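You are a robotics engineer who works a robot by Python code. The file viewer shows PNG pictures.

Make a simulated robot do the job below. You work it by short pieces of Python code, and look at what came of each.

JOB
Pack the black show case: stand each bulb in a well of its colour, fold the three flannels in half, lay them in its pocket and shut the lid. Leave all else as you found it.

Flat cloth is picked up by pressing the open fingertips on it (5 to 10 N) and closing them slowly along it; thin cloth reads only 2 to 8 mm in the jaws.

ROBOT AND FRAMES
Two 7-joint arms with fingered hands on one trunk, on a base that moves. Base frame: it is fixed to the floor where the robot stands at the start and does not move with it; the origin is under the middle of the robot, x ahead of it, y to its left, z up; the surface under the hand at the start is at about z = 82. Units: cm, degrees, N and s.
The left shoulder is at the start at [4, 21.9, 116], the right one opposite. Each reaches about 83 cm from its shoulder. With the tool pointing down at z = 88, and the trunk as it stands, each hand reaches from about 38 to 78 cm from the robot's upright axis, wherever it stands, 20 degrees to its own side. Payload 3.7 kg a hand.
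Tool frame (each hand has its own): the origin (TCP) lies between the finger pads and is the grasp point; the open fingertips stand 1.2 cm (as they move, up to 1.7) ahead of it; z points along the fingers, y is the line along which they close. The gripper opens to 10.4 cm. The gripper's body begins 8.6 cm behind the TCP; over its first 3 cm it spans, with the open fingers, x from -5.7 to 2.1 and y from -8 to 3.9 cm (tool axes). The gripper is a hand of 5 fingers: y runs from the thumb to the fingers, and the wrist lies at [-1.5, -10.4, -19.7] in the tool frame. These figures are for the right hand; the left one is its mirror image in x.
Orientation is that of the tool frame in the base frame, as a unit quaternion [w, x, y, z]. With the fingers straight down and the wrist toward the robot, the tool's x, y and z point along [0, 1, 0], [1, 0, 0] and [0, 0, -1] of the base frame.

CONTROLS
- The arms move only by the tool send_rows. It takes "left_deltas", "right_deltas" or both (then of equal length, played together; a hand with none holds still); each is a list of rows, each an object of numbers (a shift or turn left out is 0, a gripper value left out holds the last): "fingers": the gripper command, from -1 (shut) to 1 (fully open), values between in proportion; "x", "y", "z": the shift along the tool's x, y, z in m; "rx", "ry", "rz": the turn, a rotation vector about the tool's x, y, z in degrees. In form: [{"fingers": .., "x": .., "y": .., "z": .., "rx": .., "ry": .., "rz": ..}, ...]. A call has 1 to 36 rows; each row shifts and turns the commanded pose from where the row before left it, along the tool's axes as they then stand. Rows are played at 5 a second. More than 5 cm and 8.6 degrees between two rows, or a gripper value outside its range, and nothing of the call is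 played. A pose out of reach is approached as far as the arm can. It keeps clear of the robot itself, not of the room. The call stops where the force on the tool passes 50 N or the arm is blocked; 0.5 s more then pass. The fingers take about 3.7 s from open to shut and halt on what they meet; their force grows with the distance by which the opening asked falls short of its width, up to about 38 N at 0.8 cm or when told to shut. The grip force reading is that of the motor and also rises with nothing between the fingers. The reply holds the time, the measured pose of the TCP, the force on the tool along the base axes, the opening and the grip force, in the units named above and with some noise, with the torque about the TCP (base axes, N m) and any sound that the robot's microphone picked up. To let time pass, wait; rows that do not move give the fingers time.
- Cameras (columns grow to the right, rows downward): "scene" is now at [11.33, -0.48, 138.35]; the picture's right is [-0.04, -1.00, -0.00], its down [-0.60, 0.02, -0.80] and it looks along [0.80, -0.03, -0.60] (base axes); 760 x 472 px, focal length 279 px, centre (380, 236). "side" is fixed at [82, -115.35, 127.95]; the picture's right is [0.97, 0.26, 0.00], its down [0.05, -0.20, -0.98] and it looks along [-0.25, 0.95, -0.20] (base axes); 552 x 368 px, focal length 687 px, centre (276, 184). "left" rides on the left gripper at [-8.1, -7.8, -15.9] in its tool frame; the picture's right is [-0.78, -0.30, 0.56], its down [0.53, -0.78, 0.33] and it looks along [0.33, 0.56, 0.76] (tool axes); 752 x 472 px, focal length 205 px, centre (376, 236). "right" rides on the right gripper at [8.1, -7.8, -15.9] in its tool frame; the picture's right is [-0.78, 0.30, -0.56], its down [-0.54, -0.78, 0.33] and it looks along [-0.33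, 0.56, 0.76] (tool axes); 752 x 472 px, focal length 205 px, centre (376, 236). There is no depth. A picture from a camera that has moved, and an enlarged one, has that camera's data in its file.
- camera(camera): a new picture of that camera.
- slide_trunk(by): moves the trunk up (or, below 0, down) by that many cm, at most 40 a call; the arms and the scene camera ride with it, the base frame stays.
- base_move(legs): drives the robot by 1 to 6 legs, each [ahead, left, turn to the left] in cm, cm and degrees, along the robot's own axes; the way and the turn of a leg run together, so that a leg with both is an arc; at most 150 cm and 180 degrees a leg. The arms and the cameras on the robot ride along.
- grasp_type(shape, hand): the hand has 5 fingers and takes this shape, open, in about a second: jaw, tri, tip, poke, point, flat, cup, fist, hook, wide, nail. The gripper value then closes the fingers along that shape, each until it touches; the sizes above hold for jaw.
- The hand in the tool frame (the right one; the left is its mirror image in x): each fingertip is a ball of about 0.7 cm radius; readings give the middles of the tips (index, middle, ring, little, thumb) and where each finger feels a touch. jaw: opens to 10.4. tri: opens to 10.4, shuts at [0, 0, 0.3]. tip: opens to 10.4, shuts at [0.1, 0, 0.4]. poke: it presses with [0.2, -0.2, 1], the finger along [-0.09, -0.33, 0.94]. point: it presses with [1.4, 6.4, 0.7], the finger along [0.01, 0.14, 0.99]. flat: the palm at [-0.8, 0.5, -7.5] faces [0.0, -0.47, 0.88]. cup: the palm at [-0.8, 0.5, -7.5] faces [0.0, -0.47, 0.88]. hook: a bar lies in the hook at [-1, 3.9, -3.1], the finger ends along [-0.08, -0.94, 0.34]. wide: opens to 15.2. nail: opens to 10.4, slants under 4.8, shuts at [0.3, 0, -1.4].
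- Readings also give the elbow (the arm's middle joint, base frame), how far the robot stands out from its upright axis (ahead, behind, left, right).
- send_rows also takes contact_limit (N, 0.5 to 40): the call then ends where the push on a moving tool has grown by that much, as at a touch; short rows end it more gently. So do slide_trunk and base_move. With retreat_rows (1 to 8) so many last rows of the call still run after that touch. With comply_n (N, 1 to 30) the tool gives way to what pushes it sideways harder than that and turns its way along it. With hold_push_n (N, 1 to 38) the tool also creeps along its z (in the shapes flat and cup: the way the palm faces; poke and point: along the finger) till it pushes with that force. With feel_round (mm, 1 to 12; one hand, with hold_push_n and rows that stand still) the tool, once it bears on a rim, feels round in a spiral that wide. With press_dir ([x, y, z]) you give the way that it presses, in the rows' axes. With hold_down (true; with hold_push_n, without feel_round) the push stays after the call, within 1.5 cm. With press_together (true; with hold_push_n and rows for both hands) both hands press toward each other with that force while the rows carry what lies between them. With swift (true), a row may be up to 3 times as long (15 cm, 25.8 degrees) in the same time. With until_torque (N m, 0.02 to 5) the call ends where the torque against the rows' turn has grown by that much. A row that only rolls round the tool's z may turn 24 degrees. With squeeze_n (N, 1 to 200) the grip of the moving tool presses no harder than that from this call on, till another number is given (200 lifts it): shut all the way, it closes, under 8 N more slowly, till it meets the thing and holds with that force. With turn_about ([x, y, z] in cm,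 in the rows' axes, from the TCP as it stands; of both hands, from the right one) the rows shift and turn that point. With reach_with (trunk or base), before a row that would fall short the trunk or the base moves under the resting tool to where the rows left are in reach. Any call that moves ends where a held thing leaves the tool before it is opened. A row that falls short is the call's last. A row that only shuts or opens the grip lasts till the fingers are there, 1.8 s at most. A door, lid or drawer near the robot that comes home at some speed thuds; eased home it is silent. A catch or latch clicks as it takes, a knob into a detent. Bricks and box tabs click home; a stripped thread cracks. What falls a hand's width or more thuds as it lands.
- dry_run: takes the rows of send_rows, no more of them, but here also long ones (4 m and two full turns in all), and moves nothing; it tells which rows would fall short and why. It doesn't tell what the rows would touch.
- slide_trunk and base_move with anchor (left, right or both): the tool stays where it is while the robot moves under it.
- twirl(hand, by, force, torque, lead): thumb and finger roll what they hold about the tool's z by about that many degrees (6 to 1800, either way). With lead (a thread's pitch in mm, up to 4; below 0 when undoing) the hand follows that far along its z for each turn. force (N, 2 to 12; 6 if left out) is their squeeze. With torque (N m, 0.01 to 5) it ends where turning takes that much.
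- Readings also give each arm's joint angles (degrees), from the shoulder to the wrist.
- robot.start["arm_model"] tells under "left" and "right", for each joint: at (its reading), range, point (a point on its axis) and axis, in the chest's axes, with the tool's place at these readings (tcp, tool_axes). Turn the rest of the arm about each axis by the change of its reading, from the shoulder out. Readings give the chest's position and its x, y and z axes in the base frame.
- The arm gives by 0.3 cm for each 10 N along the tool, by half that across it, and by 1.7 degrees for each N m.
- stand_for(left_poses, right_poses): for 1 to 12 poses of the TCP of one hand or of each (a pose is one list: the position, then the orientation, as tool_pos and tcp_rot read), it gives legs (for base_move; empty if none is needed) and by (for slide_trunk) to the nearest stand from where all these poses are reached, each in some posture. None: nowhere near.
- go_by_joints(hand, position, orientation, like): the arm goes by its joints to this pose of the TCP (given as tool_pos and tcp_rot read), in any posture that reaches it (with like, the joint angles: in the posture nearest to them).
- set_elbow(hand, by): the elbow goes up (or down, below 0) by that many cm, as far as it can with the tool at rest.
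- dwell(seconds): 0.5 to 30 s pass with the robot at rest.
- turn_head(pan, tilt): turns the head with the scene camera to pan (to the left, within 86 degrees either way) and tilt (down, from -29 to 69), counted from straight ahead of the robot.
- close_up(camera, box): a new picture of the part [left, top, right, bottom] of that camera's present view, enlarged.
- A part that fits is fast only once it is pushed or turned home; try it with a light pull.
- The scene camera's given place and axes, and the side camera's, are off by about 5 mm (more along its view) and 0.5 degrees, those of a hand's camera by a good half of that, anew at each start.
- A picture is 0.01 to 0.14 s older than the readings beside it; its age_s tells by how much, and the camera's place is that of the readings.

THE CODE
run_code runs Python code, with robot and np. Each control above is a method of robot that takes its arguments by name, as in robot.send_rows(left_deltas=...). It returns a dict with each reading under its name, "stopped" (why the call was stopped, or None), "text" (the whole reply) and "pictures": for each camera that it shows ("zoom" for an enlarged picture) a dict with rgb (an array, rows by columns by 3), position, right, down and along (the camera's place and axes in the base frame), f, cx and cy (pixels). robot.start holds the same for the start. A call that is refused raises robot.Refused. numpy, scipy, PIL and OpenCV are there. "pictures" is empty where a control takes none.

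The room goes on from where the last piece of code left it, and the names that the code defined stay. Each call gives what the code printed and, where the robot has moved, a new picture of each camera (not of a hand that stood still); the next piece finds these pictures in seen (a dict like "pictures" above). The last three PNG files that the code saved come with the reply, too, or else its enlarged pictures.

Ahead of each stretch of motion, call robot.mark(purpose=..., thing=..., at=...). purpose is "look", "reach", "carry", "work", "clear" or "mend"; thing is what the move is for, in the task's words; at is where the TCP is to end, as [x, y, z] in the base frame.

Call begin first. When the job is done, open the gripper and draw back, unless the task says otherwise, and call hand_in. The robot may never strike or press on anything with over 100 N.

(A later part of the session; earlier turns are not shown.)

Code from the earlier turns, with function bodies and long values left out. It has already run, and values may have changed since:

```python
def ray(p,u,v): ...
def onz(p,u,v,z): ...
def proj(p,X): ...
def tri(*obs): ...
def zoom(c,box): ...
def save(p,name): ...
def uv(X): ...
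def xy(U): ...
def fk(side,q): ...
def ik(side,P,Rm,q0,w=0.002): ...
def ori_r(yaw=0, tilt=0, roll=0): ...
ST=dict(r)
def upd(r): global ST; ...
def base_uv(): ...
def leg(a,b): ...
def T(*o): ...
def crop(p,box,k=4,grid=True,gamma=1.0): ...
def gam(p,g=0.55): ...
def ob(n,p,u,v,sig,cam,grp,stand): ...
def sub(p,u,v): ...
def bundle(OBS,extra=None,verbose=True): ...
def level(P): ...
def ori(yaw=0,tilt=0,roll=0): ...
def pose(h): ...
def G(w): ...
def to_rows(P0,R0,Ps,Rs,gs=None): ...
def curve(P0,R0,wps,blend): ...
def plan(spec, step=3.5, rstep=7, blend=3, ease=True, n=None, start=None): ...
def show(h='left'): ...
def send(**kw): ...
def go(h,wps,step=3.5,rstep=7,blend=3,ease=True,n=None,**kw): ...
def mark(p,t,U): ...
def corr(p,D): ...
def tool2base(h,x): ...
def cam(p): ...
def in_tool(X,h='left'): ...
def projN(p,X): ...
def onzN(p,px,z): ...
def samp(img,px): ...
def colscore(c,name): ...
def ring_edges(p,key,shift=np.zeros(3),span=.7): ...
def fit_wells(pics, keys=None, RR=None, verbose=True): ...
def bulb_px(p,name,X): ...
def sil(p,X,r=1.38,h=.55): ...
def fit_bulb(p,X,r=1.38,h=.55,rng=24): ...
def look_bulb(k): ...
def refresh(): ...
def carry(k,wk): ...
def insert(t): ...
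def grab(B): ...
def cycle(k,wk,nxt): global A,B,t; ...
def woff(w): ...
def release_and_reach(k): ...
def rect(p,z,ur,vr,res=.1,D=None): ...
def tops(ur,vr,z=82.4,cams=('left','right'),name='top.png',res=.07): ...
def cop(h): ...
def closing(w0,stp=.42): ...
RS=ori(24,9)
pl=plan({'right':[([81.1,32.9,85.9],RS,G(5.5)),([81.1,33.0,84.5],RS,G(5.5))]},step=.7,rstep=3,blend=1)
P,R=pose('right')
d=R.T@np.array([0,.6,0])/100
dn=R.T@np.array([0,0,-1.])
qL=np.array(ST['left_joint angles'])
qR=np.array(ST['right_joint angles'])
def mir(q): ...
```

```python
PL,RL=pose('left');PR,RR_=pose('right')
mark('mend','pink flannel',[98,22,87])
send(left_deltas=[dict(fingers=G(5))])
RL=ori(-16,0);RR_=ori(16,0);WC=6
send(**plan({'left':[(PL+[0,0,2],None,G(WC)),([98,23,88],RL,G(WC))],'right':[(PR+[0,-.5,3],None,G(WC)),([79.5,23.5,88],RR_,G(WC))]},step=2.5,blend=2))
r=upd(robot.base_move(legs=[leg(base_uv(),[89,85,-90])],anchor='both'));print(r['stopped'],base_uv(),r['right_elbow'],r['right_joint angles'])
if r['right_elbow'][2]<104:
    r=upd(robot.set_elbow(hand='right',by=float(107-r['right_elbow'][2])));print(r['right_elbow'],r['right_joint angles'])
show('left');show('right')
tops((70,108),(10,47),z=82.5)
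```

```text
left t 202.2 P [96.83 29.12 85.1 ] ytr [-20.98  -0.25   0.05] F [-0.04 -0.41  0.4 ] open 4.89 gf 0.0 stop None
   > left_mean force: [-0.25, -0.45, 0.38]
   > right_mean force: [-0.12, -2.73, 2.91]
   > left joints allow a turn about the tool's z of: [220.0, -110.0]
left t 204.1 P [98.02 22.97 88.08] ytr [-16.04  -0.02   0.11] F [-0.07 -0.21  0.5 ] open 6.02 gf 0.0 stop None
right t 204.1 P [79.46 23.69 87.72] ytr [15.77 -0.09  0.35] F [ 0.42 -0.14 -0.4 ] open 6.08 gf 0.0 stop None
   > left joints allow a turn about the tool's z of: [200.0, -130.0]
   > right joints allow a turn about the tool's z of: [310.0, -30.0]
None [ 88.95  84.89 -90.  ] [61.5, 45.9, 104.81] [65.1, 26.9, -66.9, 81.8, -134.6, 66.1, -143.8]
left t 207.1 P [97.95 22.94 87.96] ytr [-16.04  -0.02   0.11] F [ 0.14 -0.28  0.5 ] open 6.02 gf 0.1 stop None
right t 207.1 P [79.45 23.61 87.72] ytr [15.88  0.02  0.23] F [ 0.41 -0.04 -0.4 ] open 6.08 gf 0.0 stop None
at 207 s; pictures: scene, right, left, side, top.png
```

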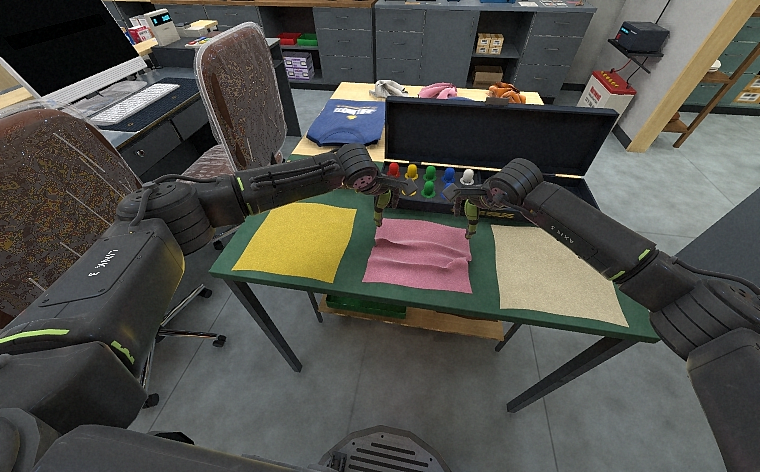

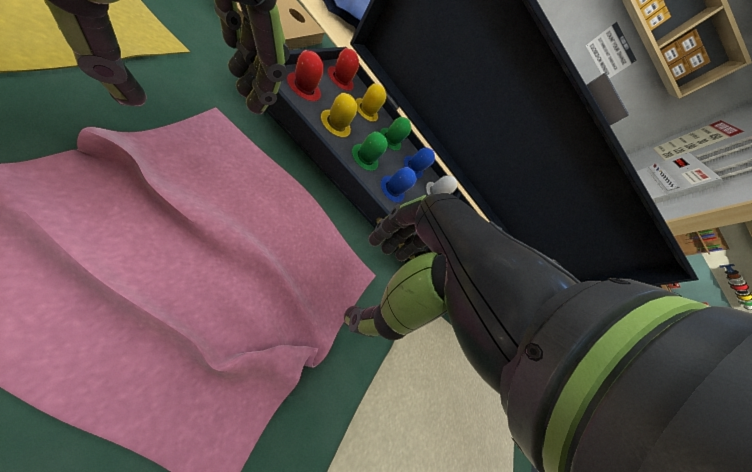

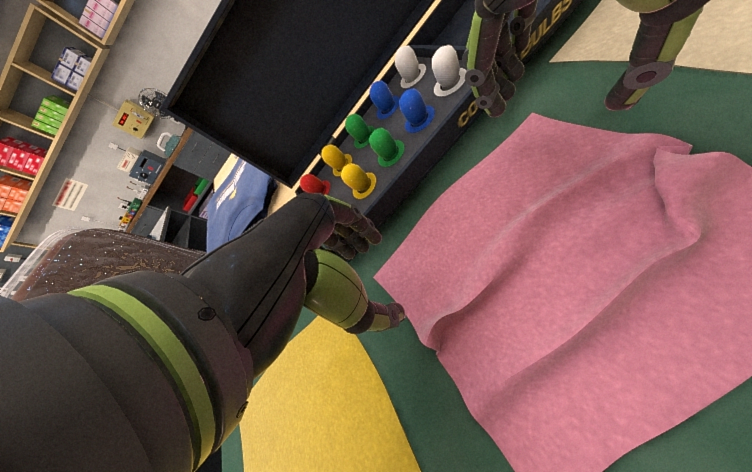

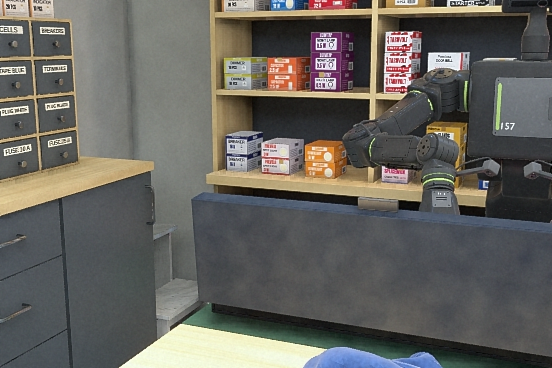

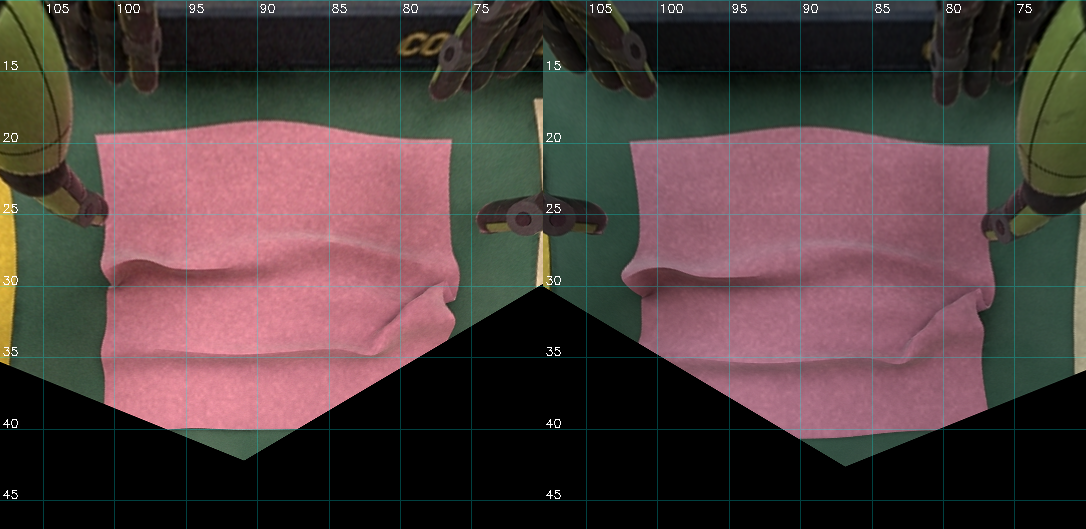

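```python
WC=5.2
def both(wl,wr,**kw):
    pk={k:kw.pop(k) for k in ('step','rstep','blend','ease','n') if k in kw}
    return send(**plan({'left':wl,'right':wr},**pk),**kw)
def pinch(w0,push=7):
    rows=[{}]*5+closing(w0)
    send(left_deltas=rows,right_deltas=rows,hold_push_n=push,squeeze_n=15);print(ST['left_fingertips'],ST['right_fingertips'])
mark('reach','pink flannel',[98.2,23.1,83.5])
both([([98.2,23.15,84.2],RL,G(WC))],[([80.0,24.0,84.2],RR_,G(WC))],step=2)
mark('work','pink flannel',[98.2,23.1,83.4])
pinch(WC)
def views():
    z2=zoom('right',[110,0,310,160]);z1=zoom('left',[440,0,640,160]);save(np.hstack([gam(z2,.7)[:,80:680],gam(z1,.7)[:,80:680]]),'a.png')
tops((70,108),(10,47),z=82.5);views()
```

```text
left t 208.4 P [98.22 23.19 84.27] ytr [-16.04  -0.02   0.11] F [ 0.17 -0.48  0.5 ] open 5.21 gf 0.1 stop None
right t 208.4 P [80.05 24.05 84.24] ytr [15.88  0.02  0.34] F [ 0.35 -0.35 -0.3 ] open 5.24 gf 0.1 stop None
   > left joints allow a turn about the tool's z of: [70.0, -100.0]
   > right joints allow a turn about the tool's z of: [100.0, -20.0]
left t 212.8 P [98.03 22.96 83.52] ytr [-16.04   0.74  -0.19] F [ 0.07 -0.49  0.6 ] open 1.7 gf 14.6 stop stopped in row 13 (left hand): the held thing left the tool; the commanded pose is now the measured one
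right t 212.8 P [80.23 23.7  83.43] ytr [16.35  1.01 -0.3 ] F [ 0.23 -0.88  1.7 ] open 1.46 gf 6.6 stop stopped in row 13 (left hand): the held thing left the tool; the commanded pose is now the measured one
   > left_mean force: [-0.38, -1.8, 5.55]
   > right_mean force: [0.7, -2.14, 5.3]
   > left joints allow a turn about the tool's z of: [70.0, -100.0]
   > right joints allow a turn about the tool's z of: [100.0, -20.0]
   > stopped in row 13 (left hand): the held thing left the tool; the commanded pose is now the measured one
[[-0.61, 1.21, 0.22], [1.16, 1.56, 0.32], [2.75, 1.38, -0.03], [4.32, 1.6, -1.2], [-0.12, -0.28, -0.12]] [[0.63, 1.14, 0.26], [-1.13, 1.55, 0.24], [-2.6, 1.2, -0.03], [-4.3, 1.4, -1.11], [0.13, -0.49, 0.08]]
at 213 s; pictures: scene, right, left, side, top.png, a.png
```

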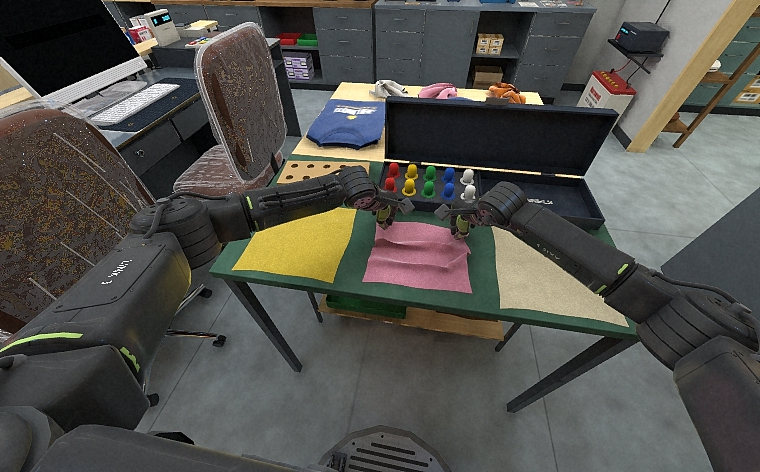

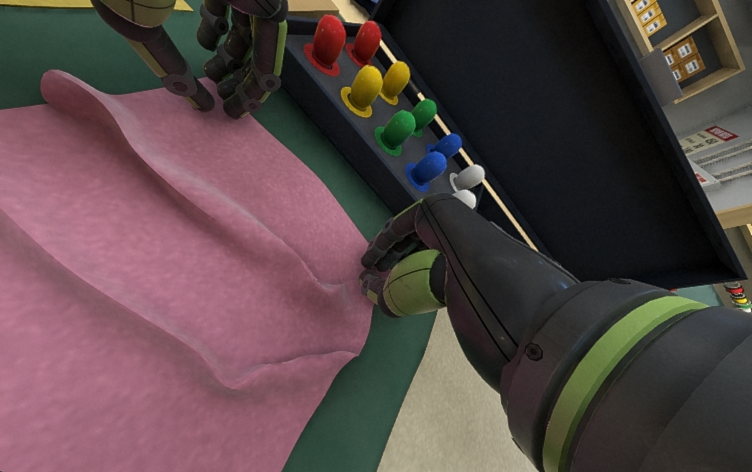

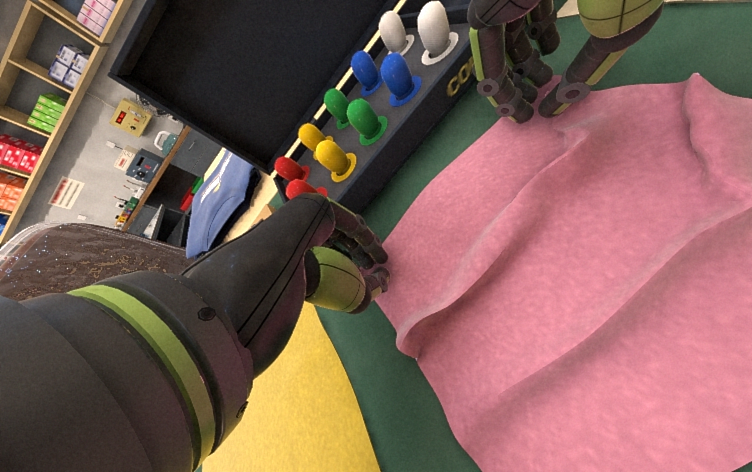

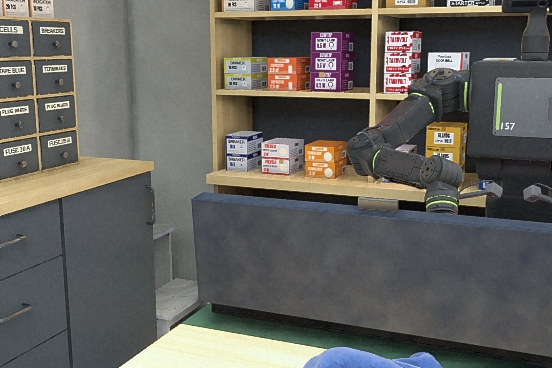

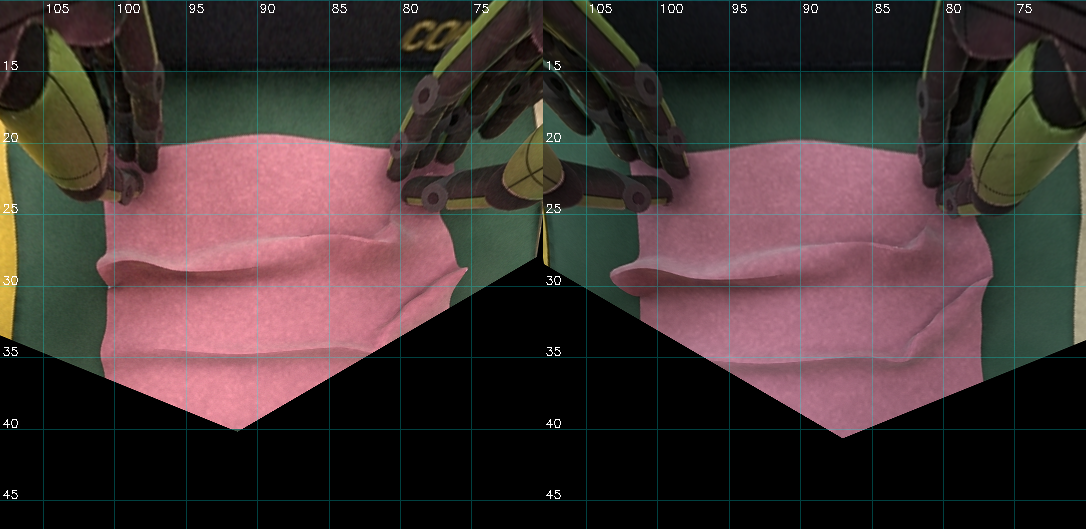

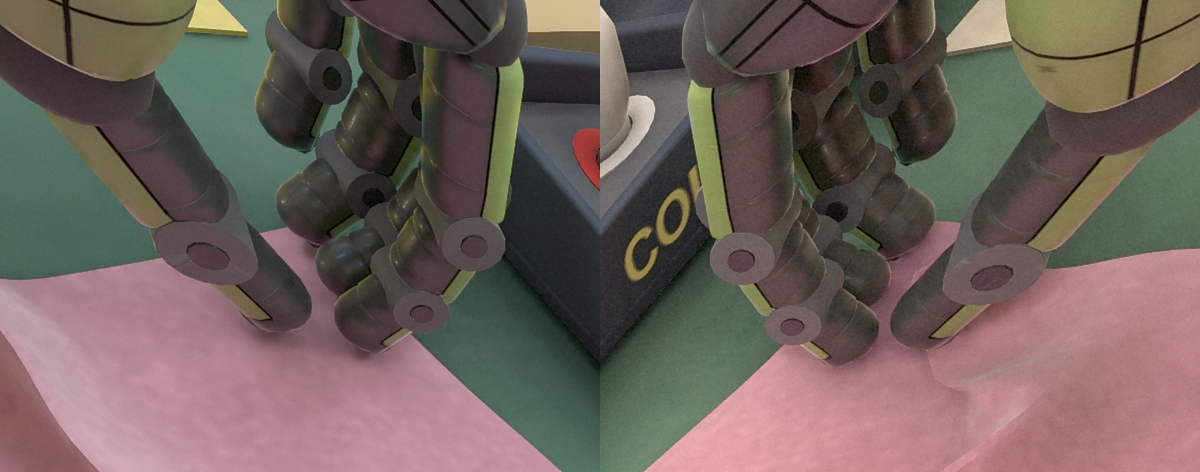

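```python
rows=[dict(fingers=-1,z=2e-5)]+[{}]*6
send(left_deltas=rows,right_deltas=rows,hold_push_n=7,squeeze_n=15);print(ST['left_fingertips'],ST['right_fingertips'])
views();import shutil;shutil.copy('a.png','b.png')
PL,RL=pose('left');PR,RR_=pose('right')
both([(PL+[0,.5,3],RL)],[(PR+[0,.5,3],RR_)],step=1.0);print(ST['left_fingertips'],ST['right_fingertips'])
views()
```

```text
left t 215.3 P [97.85 22.78 83.65] ytr [-16.28   1.08  -0.12] F [-2.06 -3.23  6.9 ] open 0.0 gf 14.8 stop None
right t 215.3 P [80.2  23.64 83.4 ] ytr [16.23  1.26 -0.09] F [-0.03 -1.22  7.2 ] open 0.65 gf 14.8 stop None
   > left_mean force: [-2.0, -3.06, 6.47]
   > right_mean force: [-0.1, -1.24, 7.35]
   > left joints allow a turn about the tool's z of: [70.0, -90.0]
   > right joints allow a turn about the tool's z of: [100.0, -20.0]
[[-0.69, 0.16, 0.33], [1.16, 0.4, 0.35], [2.92, -0.1, -0.01], [4.26, 0.19, -1.18], [0.2, -0.12, 0.32]] [[0.59, 0.87, 0.26], [-1.02, 0.79, 0.21], [-2.66, 0.62, 0.04], [-4.32, 0.92, -1.15], [0.01, 0.14, -0.05]]
left t 217.6 P [98.06 23.39 85.6 ] ytr [-16.15   0.5   -0.13] F [ 0.06 -0.4   0.4 ] open 0.0 gf 3.2 stop stopped in row 5 (right hand): the held thing left the tool; the commanded pose is now the measured one
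right t 217.6 P [80.2  24.17 85.43] ytr [16.23  0.91 -0.18] F [ 0.11 -0.08 -0.6 ] open 0.0 gf 0.1 stop stopped in row 5 (right hand): the held thing left the tool; the commanded pose is now the measured one
   > left joints allow a turn about the tool's z of: [80.0, -100.0]
   > right joints allow a turn about the tool's z of: [100.0, -20.0]
   > stopped in row 5 (right hand): the held thing left the tool; the commanded pose is now the measured one
[[-0.69, 0.16, 0.33], [1.11, 0.29, 0.5], [2.86, 0.12, -0.01], [4.3, 0.37, -1.18], [0.22, -0.49, 0.35]] [[0.63, 0.76, 0.53], [-1.15, 0.64, 0.42], [-2.67, 0.23, 0.11], [-4.3, 0.4, -1.18], [-0.01, -0.41, 0.28]]
at 218 s; pictures: scene, right, left, side, b.png, a.png
```

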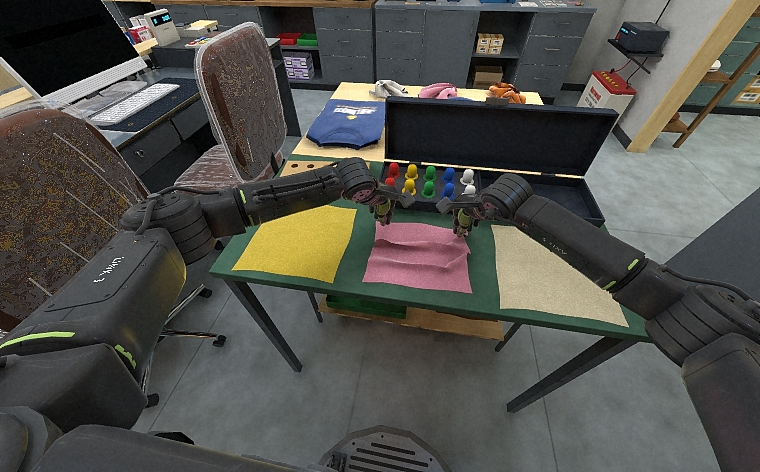

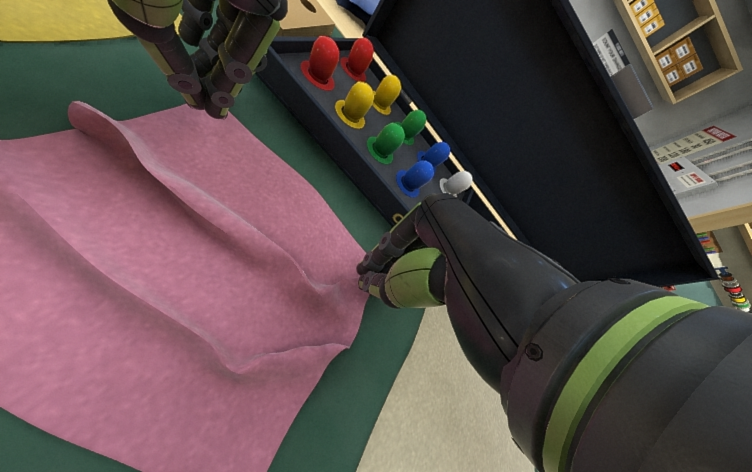

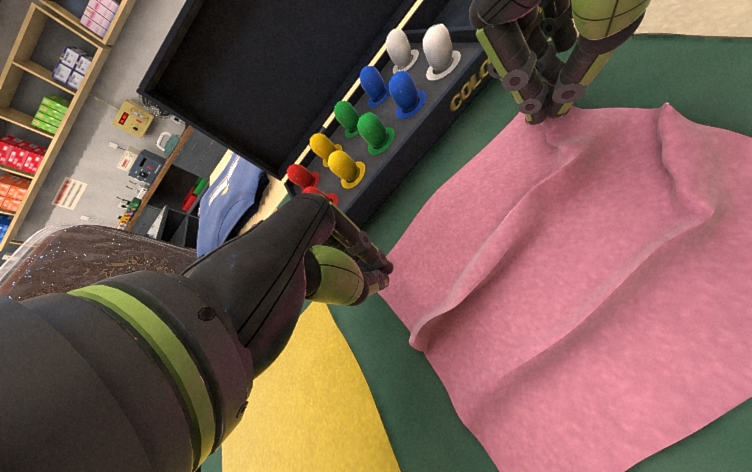

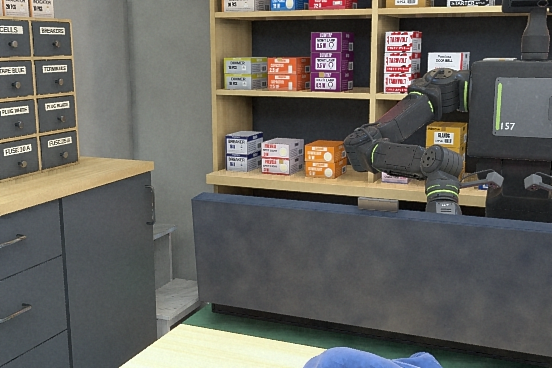

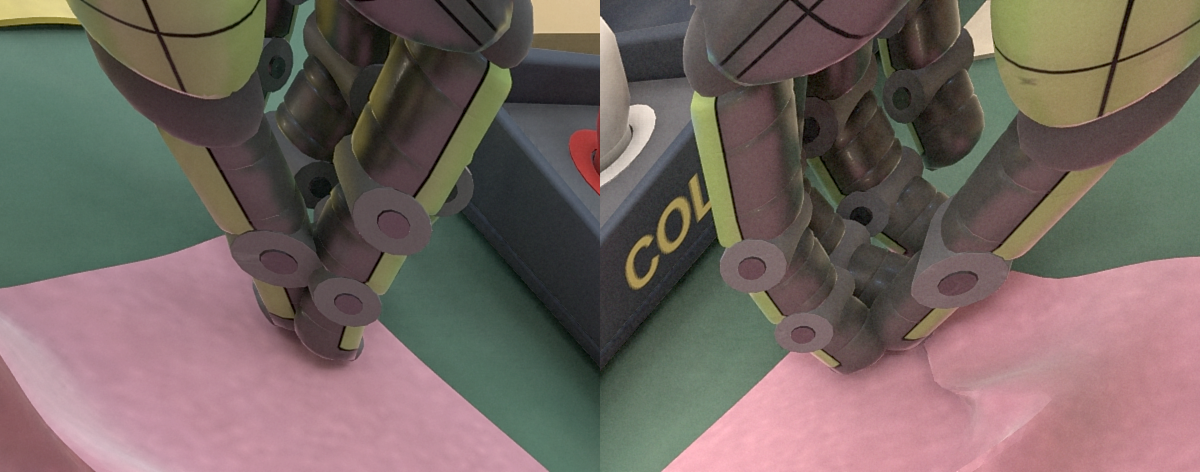

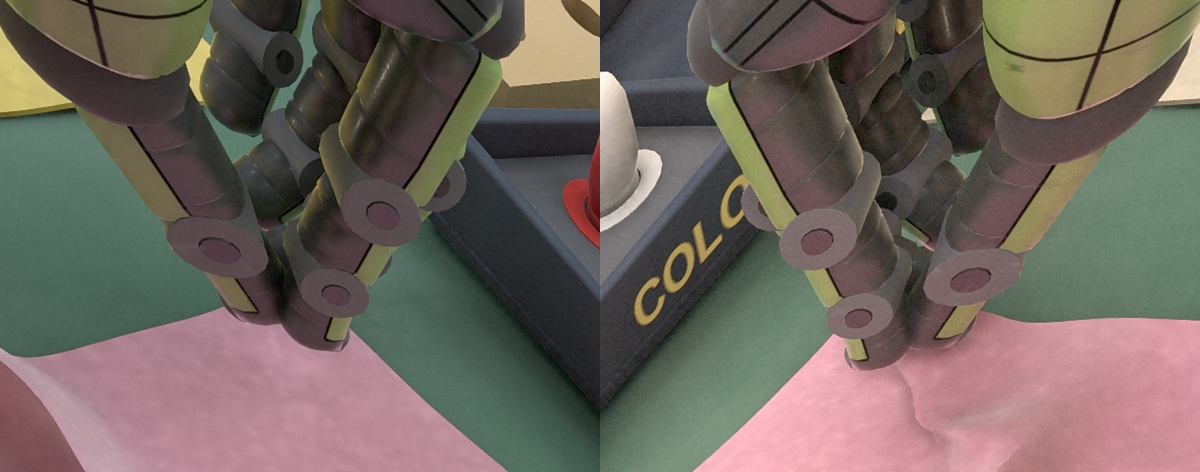

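```python
mark('mend','pink flannel',[97,40,84])
PL,RL=pose('left');PR,RR_=pose('right')
RL=ori(-18,-8);RR_=ori(18,-8)
both([(PL+[0,2,3],None,G(4)),([97.3,39.6,88],RL,G(4))],[(PR+[0,2,3],None,G(4)),([80.3,39.4,88],RR_,G(4))],step=3,blend=2)
print(ST['left_joint angles'],ST['right_joint angles'])
tops((70,108),(10,50),z=82.5);save(zoom('scene',[340,200,500,310]),'a.png')
```

```text
left t 220.9 P [97.27 39.65 87.94] ytr [-17.86  -8.01   0.03] F [-0.01 -0.61  0.2 ] open 4.0 gf 0.1 stop None
right t 220.9 P [80.26 39.41 87.95] ytr [17.97 -7.95 -0.13] F [ 0.44 -0.24 -0.1 ] open 3.81 gf 0.0 stop None
   > left joints allow a turn about the tool's z of: [200.0, -130.0]
   > right joints allow a turn about the tool's z of: [320.0, -30.0]
[73.0, 38.2, -84.1, 114.6, 50.8, -76.1, 60.5] [61.6, 36.7, -70.4, 114.5, -133.4, 83.2, -126.9]
at 221 s; pictures: scene, right, left, side, top.png, a.png
```

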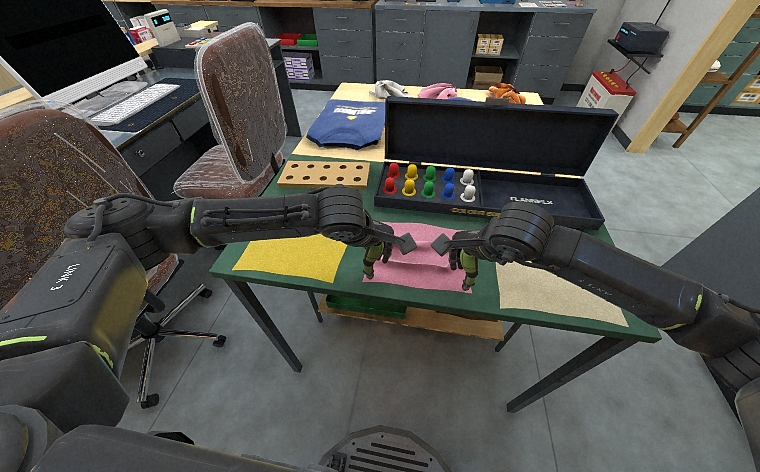

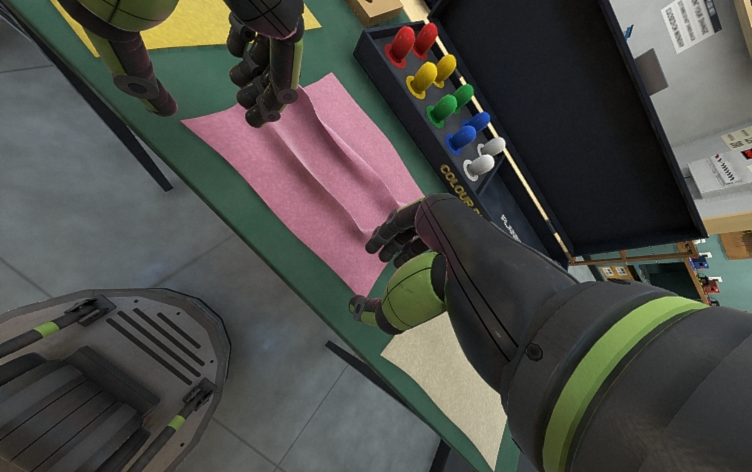

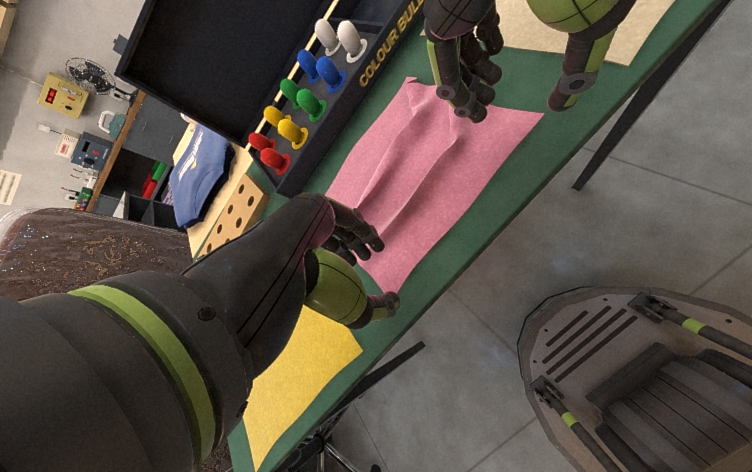

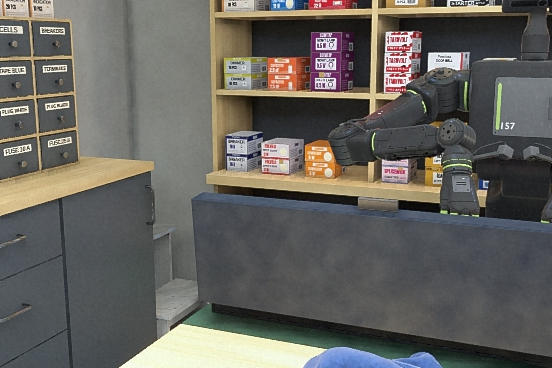

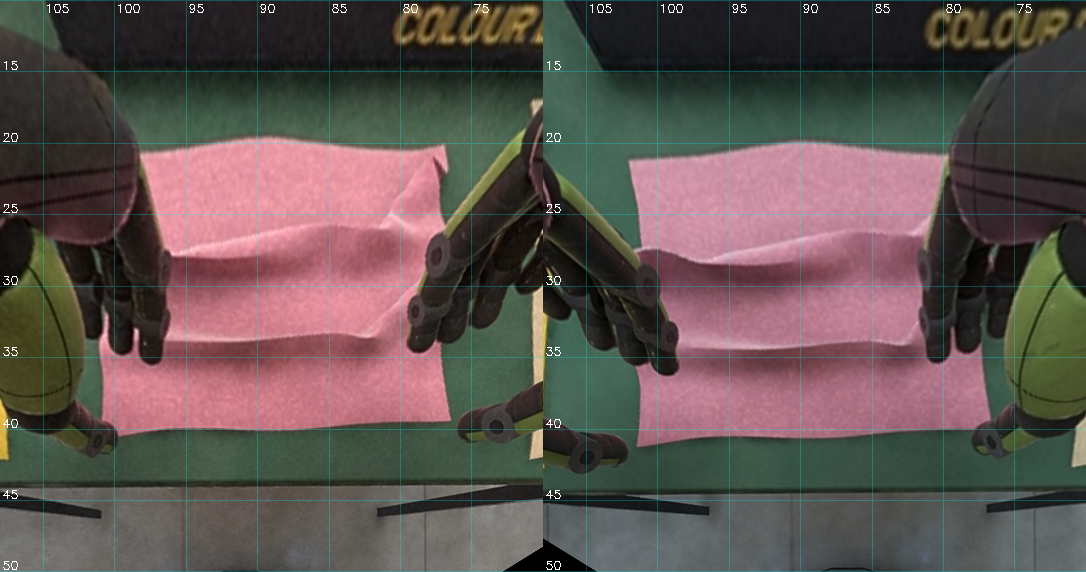

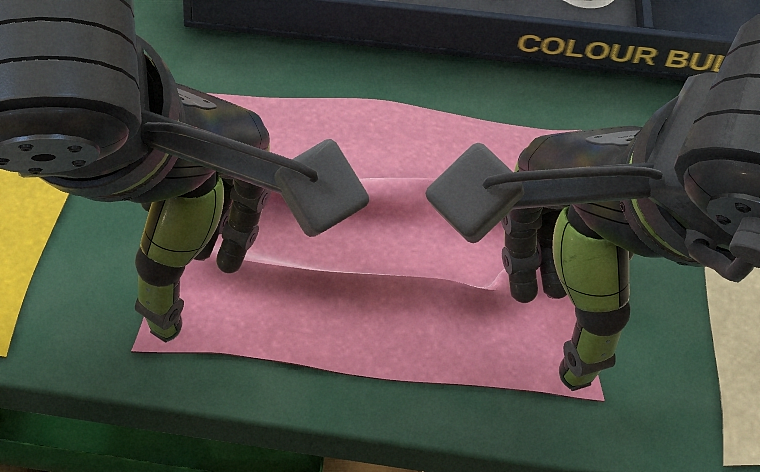

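```python
both([([97.3,39.7,84.5],RL)],[([80.3,39.6,84.5],RR_)],step=2)
def drag(h,dU,n,pre=4):
    P,R=pose(h);d=R.T@np.array(dU,float)/100/n
    return [{}]*pre+[dict(x=float(d[0]),y=float(d[1]),z=float(d[2]))]*n
send(left_deltas=drag('left',[0,4.8,0],8),right_deltas=drag('right',[0,5.4,0],8),hold_push_n=6)
tops((70,108),(10,50),z=82.5)
```

```text
left t 222.0 P [97.26 39.71 84.6 ] ytr [-17.86  -8.01   0.03] F [-0.03 -0.51  0.5 ] open 4.0 gf 0.0 stop None
right t 222.0 P [80.25 39.6  84.52] ytr [17.97 -7.95 -0.13] F [ 0.55 -0.32 -0.3 ] open 3.81 gf 0.1 stop None
   > left joints allow a turn about the tool's z of: [200.0, -130.0]
   > right joints allow a turn about the tool's z of: [310.0, -30.0]
left t 224.9 P [97.35 44.48 83.89] ytr [-17.75  -7.54   0.03] F [ 0.81 -3.52  4.3 ] open 4.16 gf 0.0 stop None
right t 224.9 P [80.29 45.02 83.86] ytr [17.86 -7.48  0.06] F [ 0.84 -3.01  3.5 ] open 4.1 gf 0.1 stop None
   > left joints allow a turn about the tool's z of: [220.0, -110.0]
   > right joints allow a turn about the tool's z of: [300.0, -40.0]
at 225 s; pictures: scene, right, left, side, top.png
```

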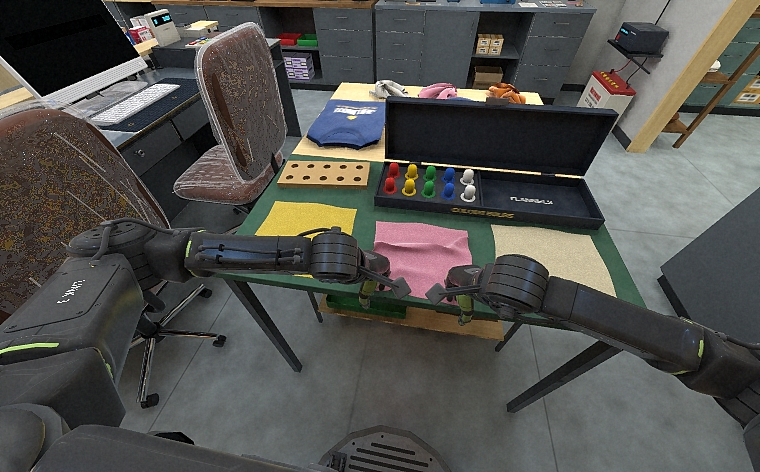

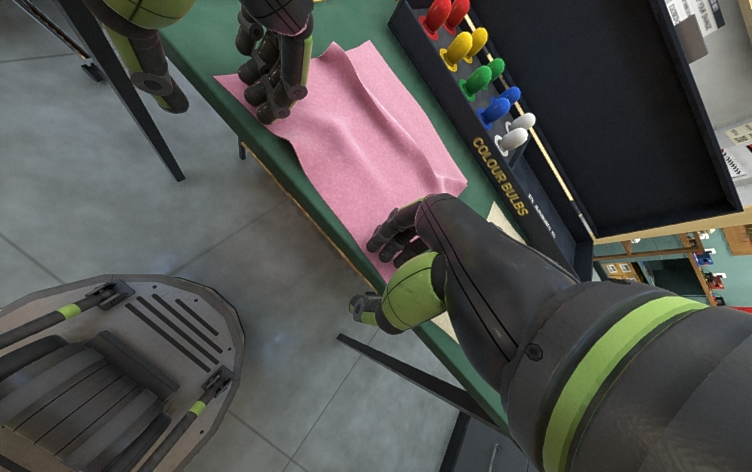

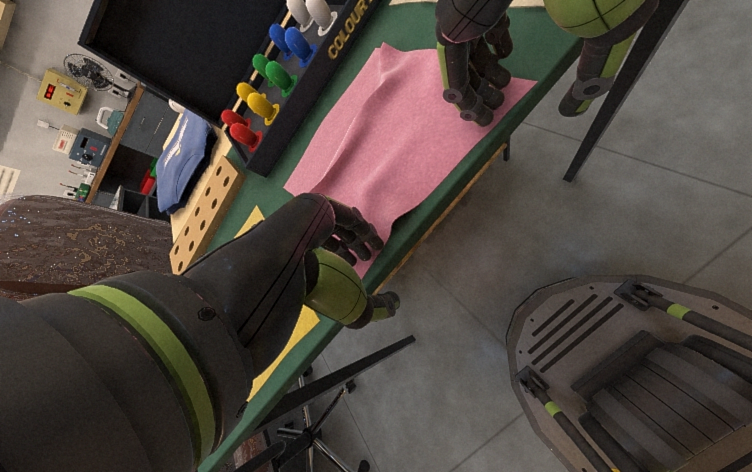

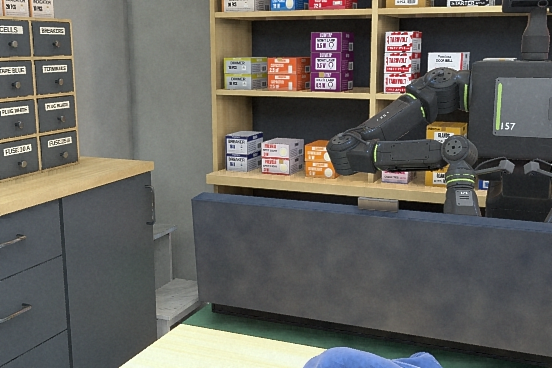

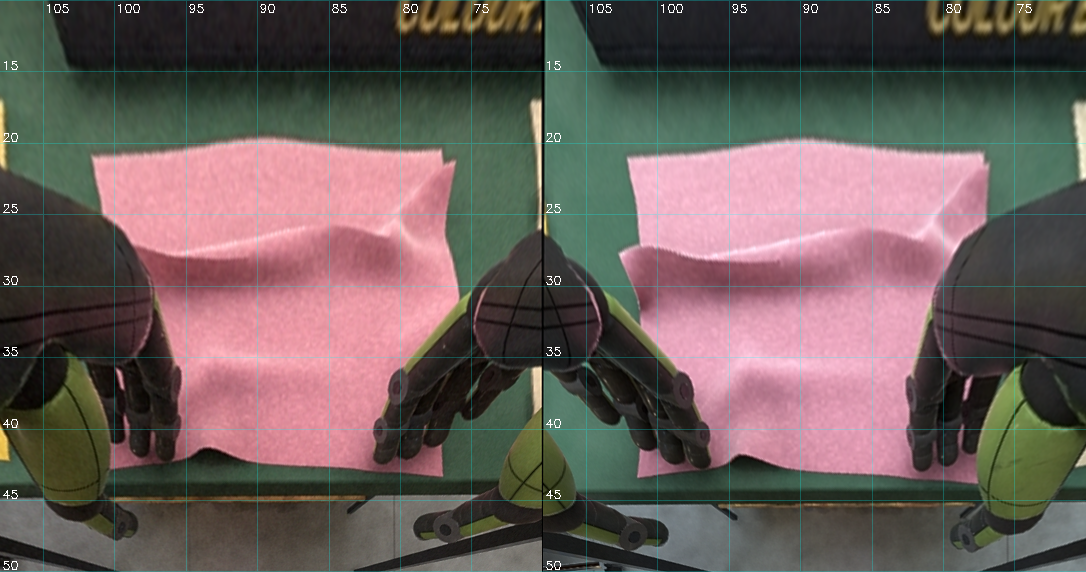

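```python
z2=zoom('right',[225,75,305,145]);z1=zoom('left',[440,75,520,145]);save(np.hstack([gam(z2,.7)[:,80:680],gam(z1,.7)[:,80:680]]),'a.png')
save(zoom('left',[330,30,470,170]),'b.png');save(zoom('right',[300,20,470,200]),'c.png')
for h in('left','right'): print([ (pose(h)[0]+pose(h)[1]@np.array(t)).round(2) for t in ST[h+'_fingertips']])
```

```text
[array([95.84, 42.03, 83.15]), array([97.58, 41.69, 83.15]), array([99.24, 40.99, 83.53]), array([100.36,  40.21,  84.61]), array([98.23, 47.13, 84.01])]
[array([81.77, 42.54, 83.05]), array([80.09, 42.14, 83.14]), array([78.43, 41.64, 83.42]), array([77.22, 40.73, 84.68]), array([79.42, 47.66, 83.94])]
at 225 s; pictures: a.png, b.png, c.png
```

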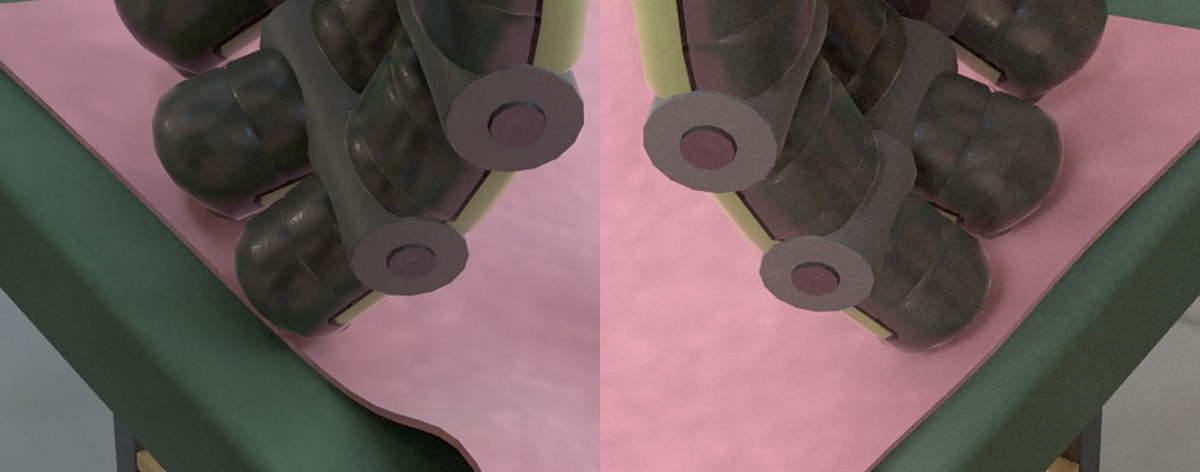

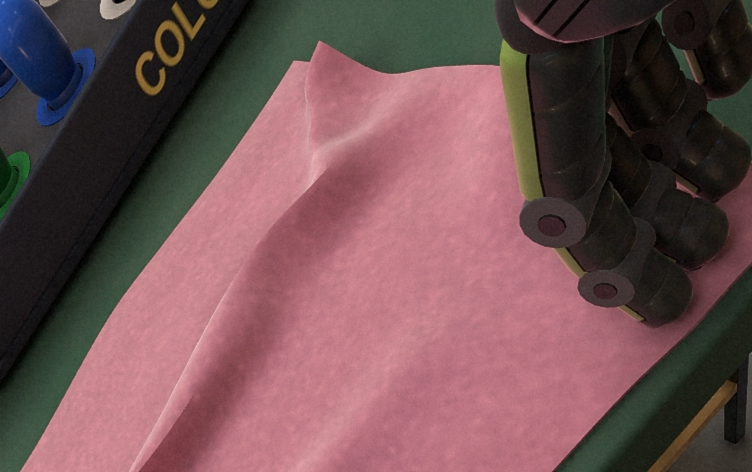

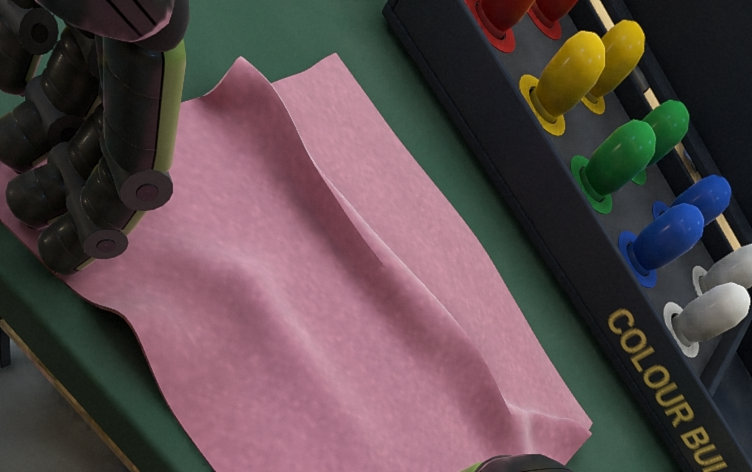

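```python
PL,_=pose('left');PR,_=pose('right')
mark('mend','pink flannel',[97.3,22.8,84])
both([(PL+[0,-.5,3.5],None),([97.3,26.3,87.5],RL),([97.3,26.3,84.4],RL)],[(PR+[0,-.5,3.5],None),([80.6,26.0,87.5],RR_),([80.6,26.0,84.4],RR_)],step=3,blend=2)
send(left_deltas=drag('left',[0,-3.4,0],8,5),right_deltas=drag('right',[0,-3.0,0],8,5),hold_push_n=8)
tops((70,108),(10,50),z=82.5)
```

```text
left t 227.4 P [97.25 26.43 84.05] ytr [-18.49  -8.35  -0.09] F [-0.24 -0.44  0.8 ] open 4.0 gf 0.1 stop None
right t 227.4 P [80.71 26.16 83.95] ytr [18.22 -8.52  0.06] F [ 0.74 -0.2  -0.3 ] open 4.02 gf 0.1 stop None
   > left joints allow a turn about the tool's z of: [70.0, -100.0]
   > right joints allow a turn about the tool's z of: [90.0, -20.0]
left t 230.5 P [97.09 23.36 83.94] ytr [-18.72  -7.85  -0.23] F [ 1.28  6.55 11.  ] open 4.1 gf 0.1 stop None
right t 230.5 P [80.72 23.57 83.84] ytr [18.32 -7.94  0.01] F [-0.69  6.87 10.3 ] open 4.02 gf 0.0 stop None
   > right_touch: [[0.98, 2.74, 1.26], -, -, -, -]
   > left joints allow a turn about the tool's z of: [60.0, -80.0]
   > right joints allow a turn about the tool's z of: [80.0, -10.0]
at 231 s; pictures: scene, right, left, side, top.png
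```

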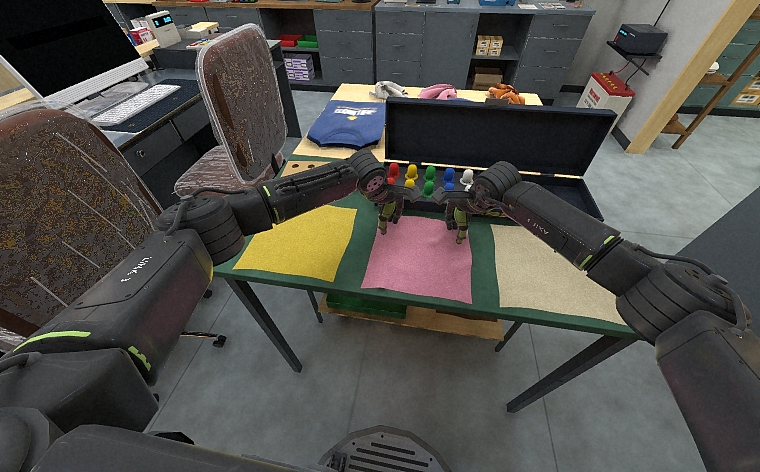

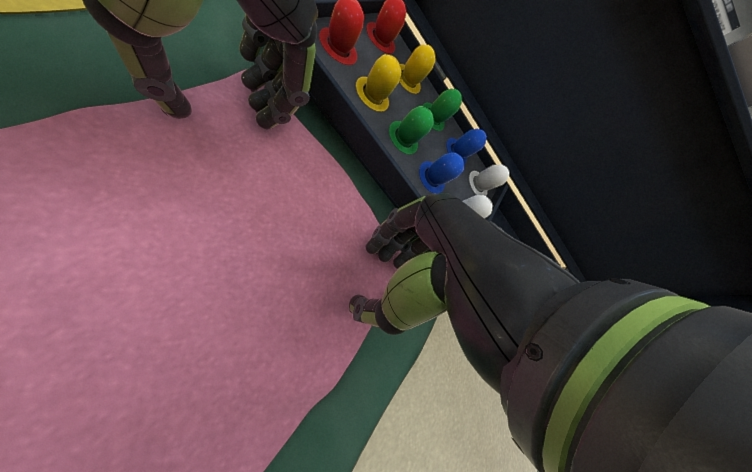

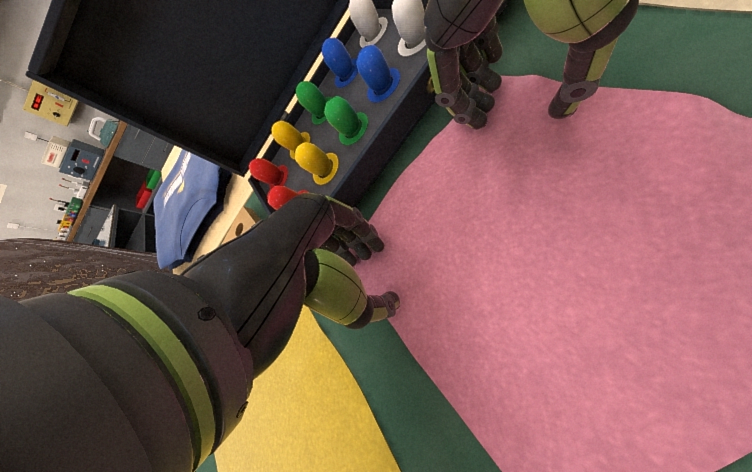

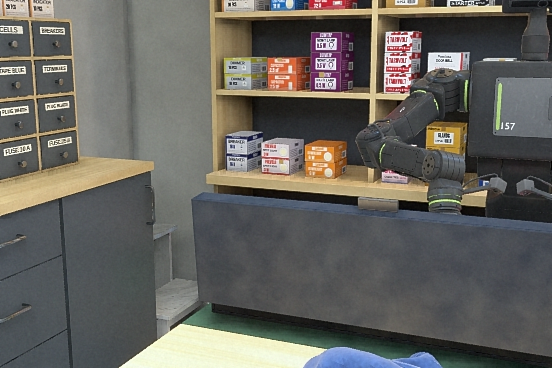

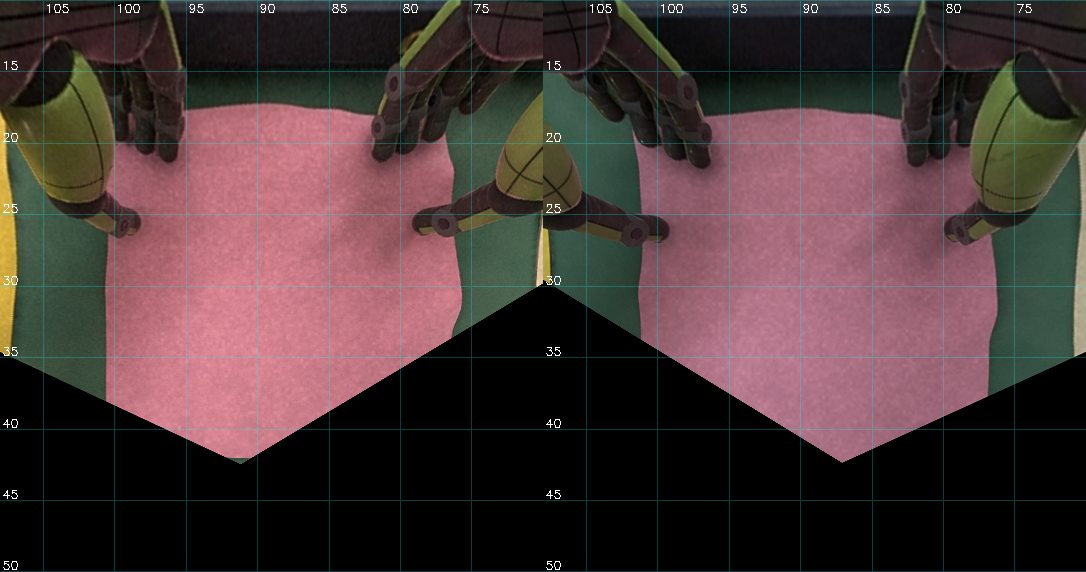

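```python
PL,_=pose('left');PR,_=pose('right')
WC=7;RL=ori(-18,.5);RR_=ori(18,.5)
mark('reach','pink flannel',[97.3,30,83.5])
both([(PL+[0,.3,2.5],None),([97.3,30,86.5],RL,G(WC))],[(PR+[0,.3,2.5],None),([80.3,30.6,86.5],RR_,G(WC))],step=2,blend=2)
print(ST['left_fingertips'],ST['right_fingertips'],ST['left_torque'],ST['right_torque'])
tops((70,108),(10,47),z=82.4,cams=('left','right','scene'),res=.08)
```

```text
left t 232.4 P [97.36 29.76 86.  ] ytr [-17.68  -0.05   0.22] F [-0.03 -0.51  0.2 ] open 6.97 gf 0.1 stop None
right t 232.4 P [80.16 30.32 85.98] ytr [17.96 -0.11  0.01] F [ 0.34 -0.25 -0.6 ] open 7.07 gf 0.0 stop None
   > left joints allow a turn about the tool's z of: [120.0, -140.0]
   > right joints allow a turn about the tool's z of: [140.0, -30.0]
[[-0.66, 4.25, 0.47], [1.08, 4.28, 0.47], [2.8, 4.29, -0.03], [4.34, 4.27, -1.28], [0.04, -4.32, 0.29]] [[0.68, 4.15, 0.43], [-1.09, 4.27, 0.42], [-2.88, 4.22, 0.11], [-4.28, 4.56, -1.33], [0.0, -4.38, 0.29]] [0.09, -0.01, -0.03] [0.0, 0.03, 0.0]
at 232 s; pictures: scene, right, left, side, top.png
```

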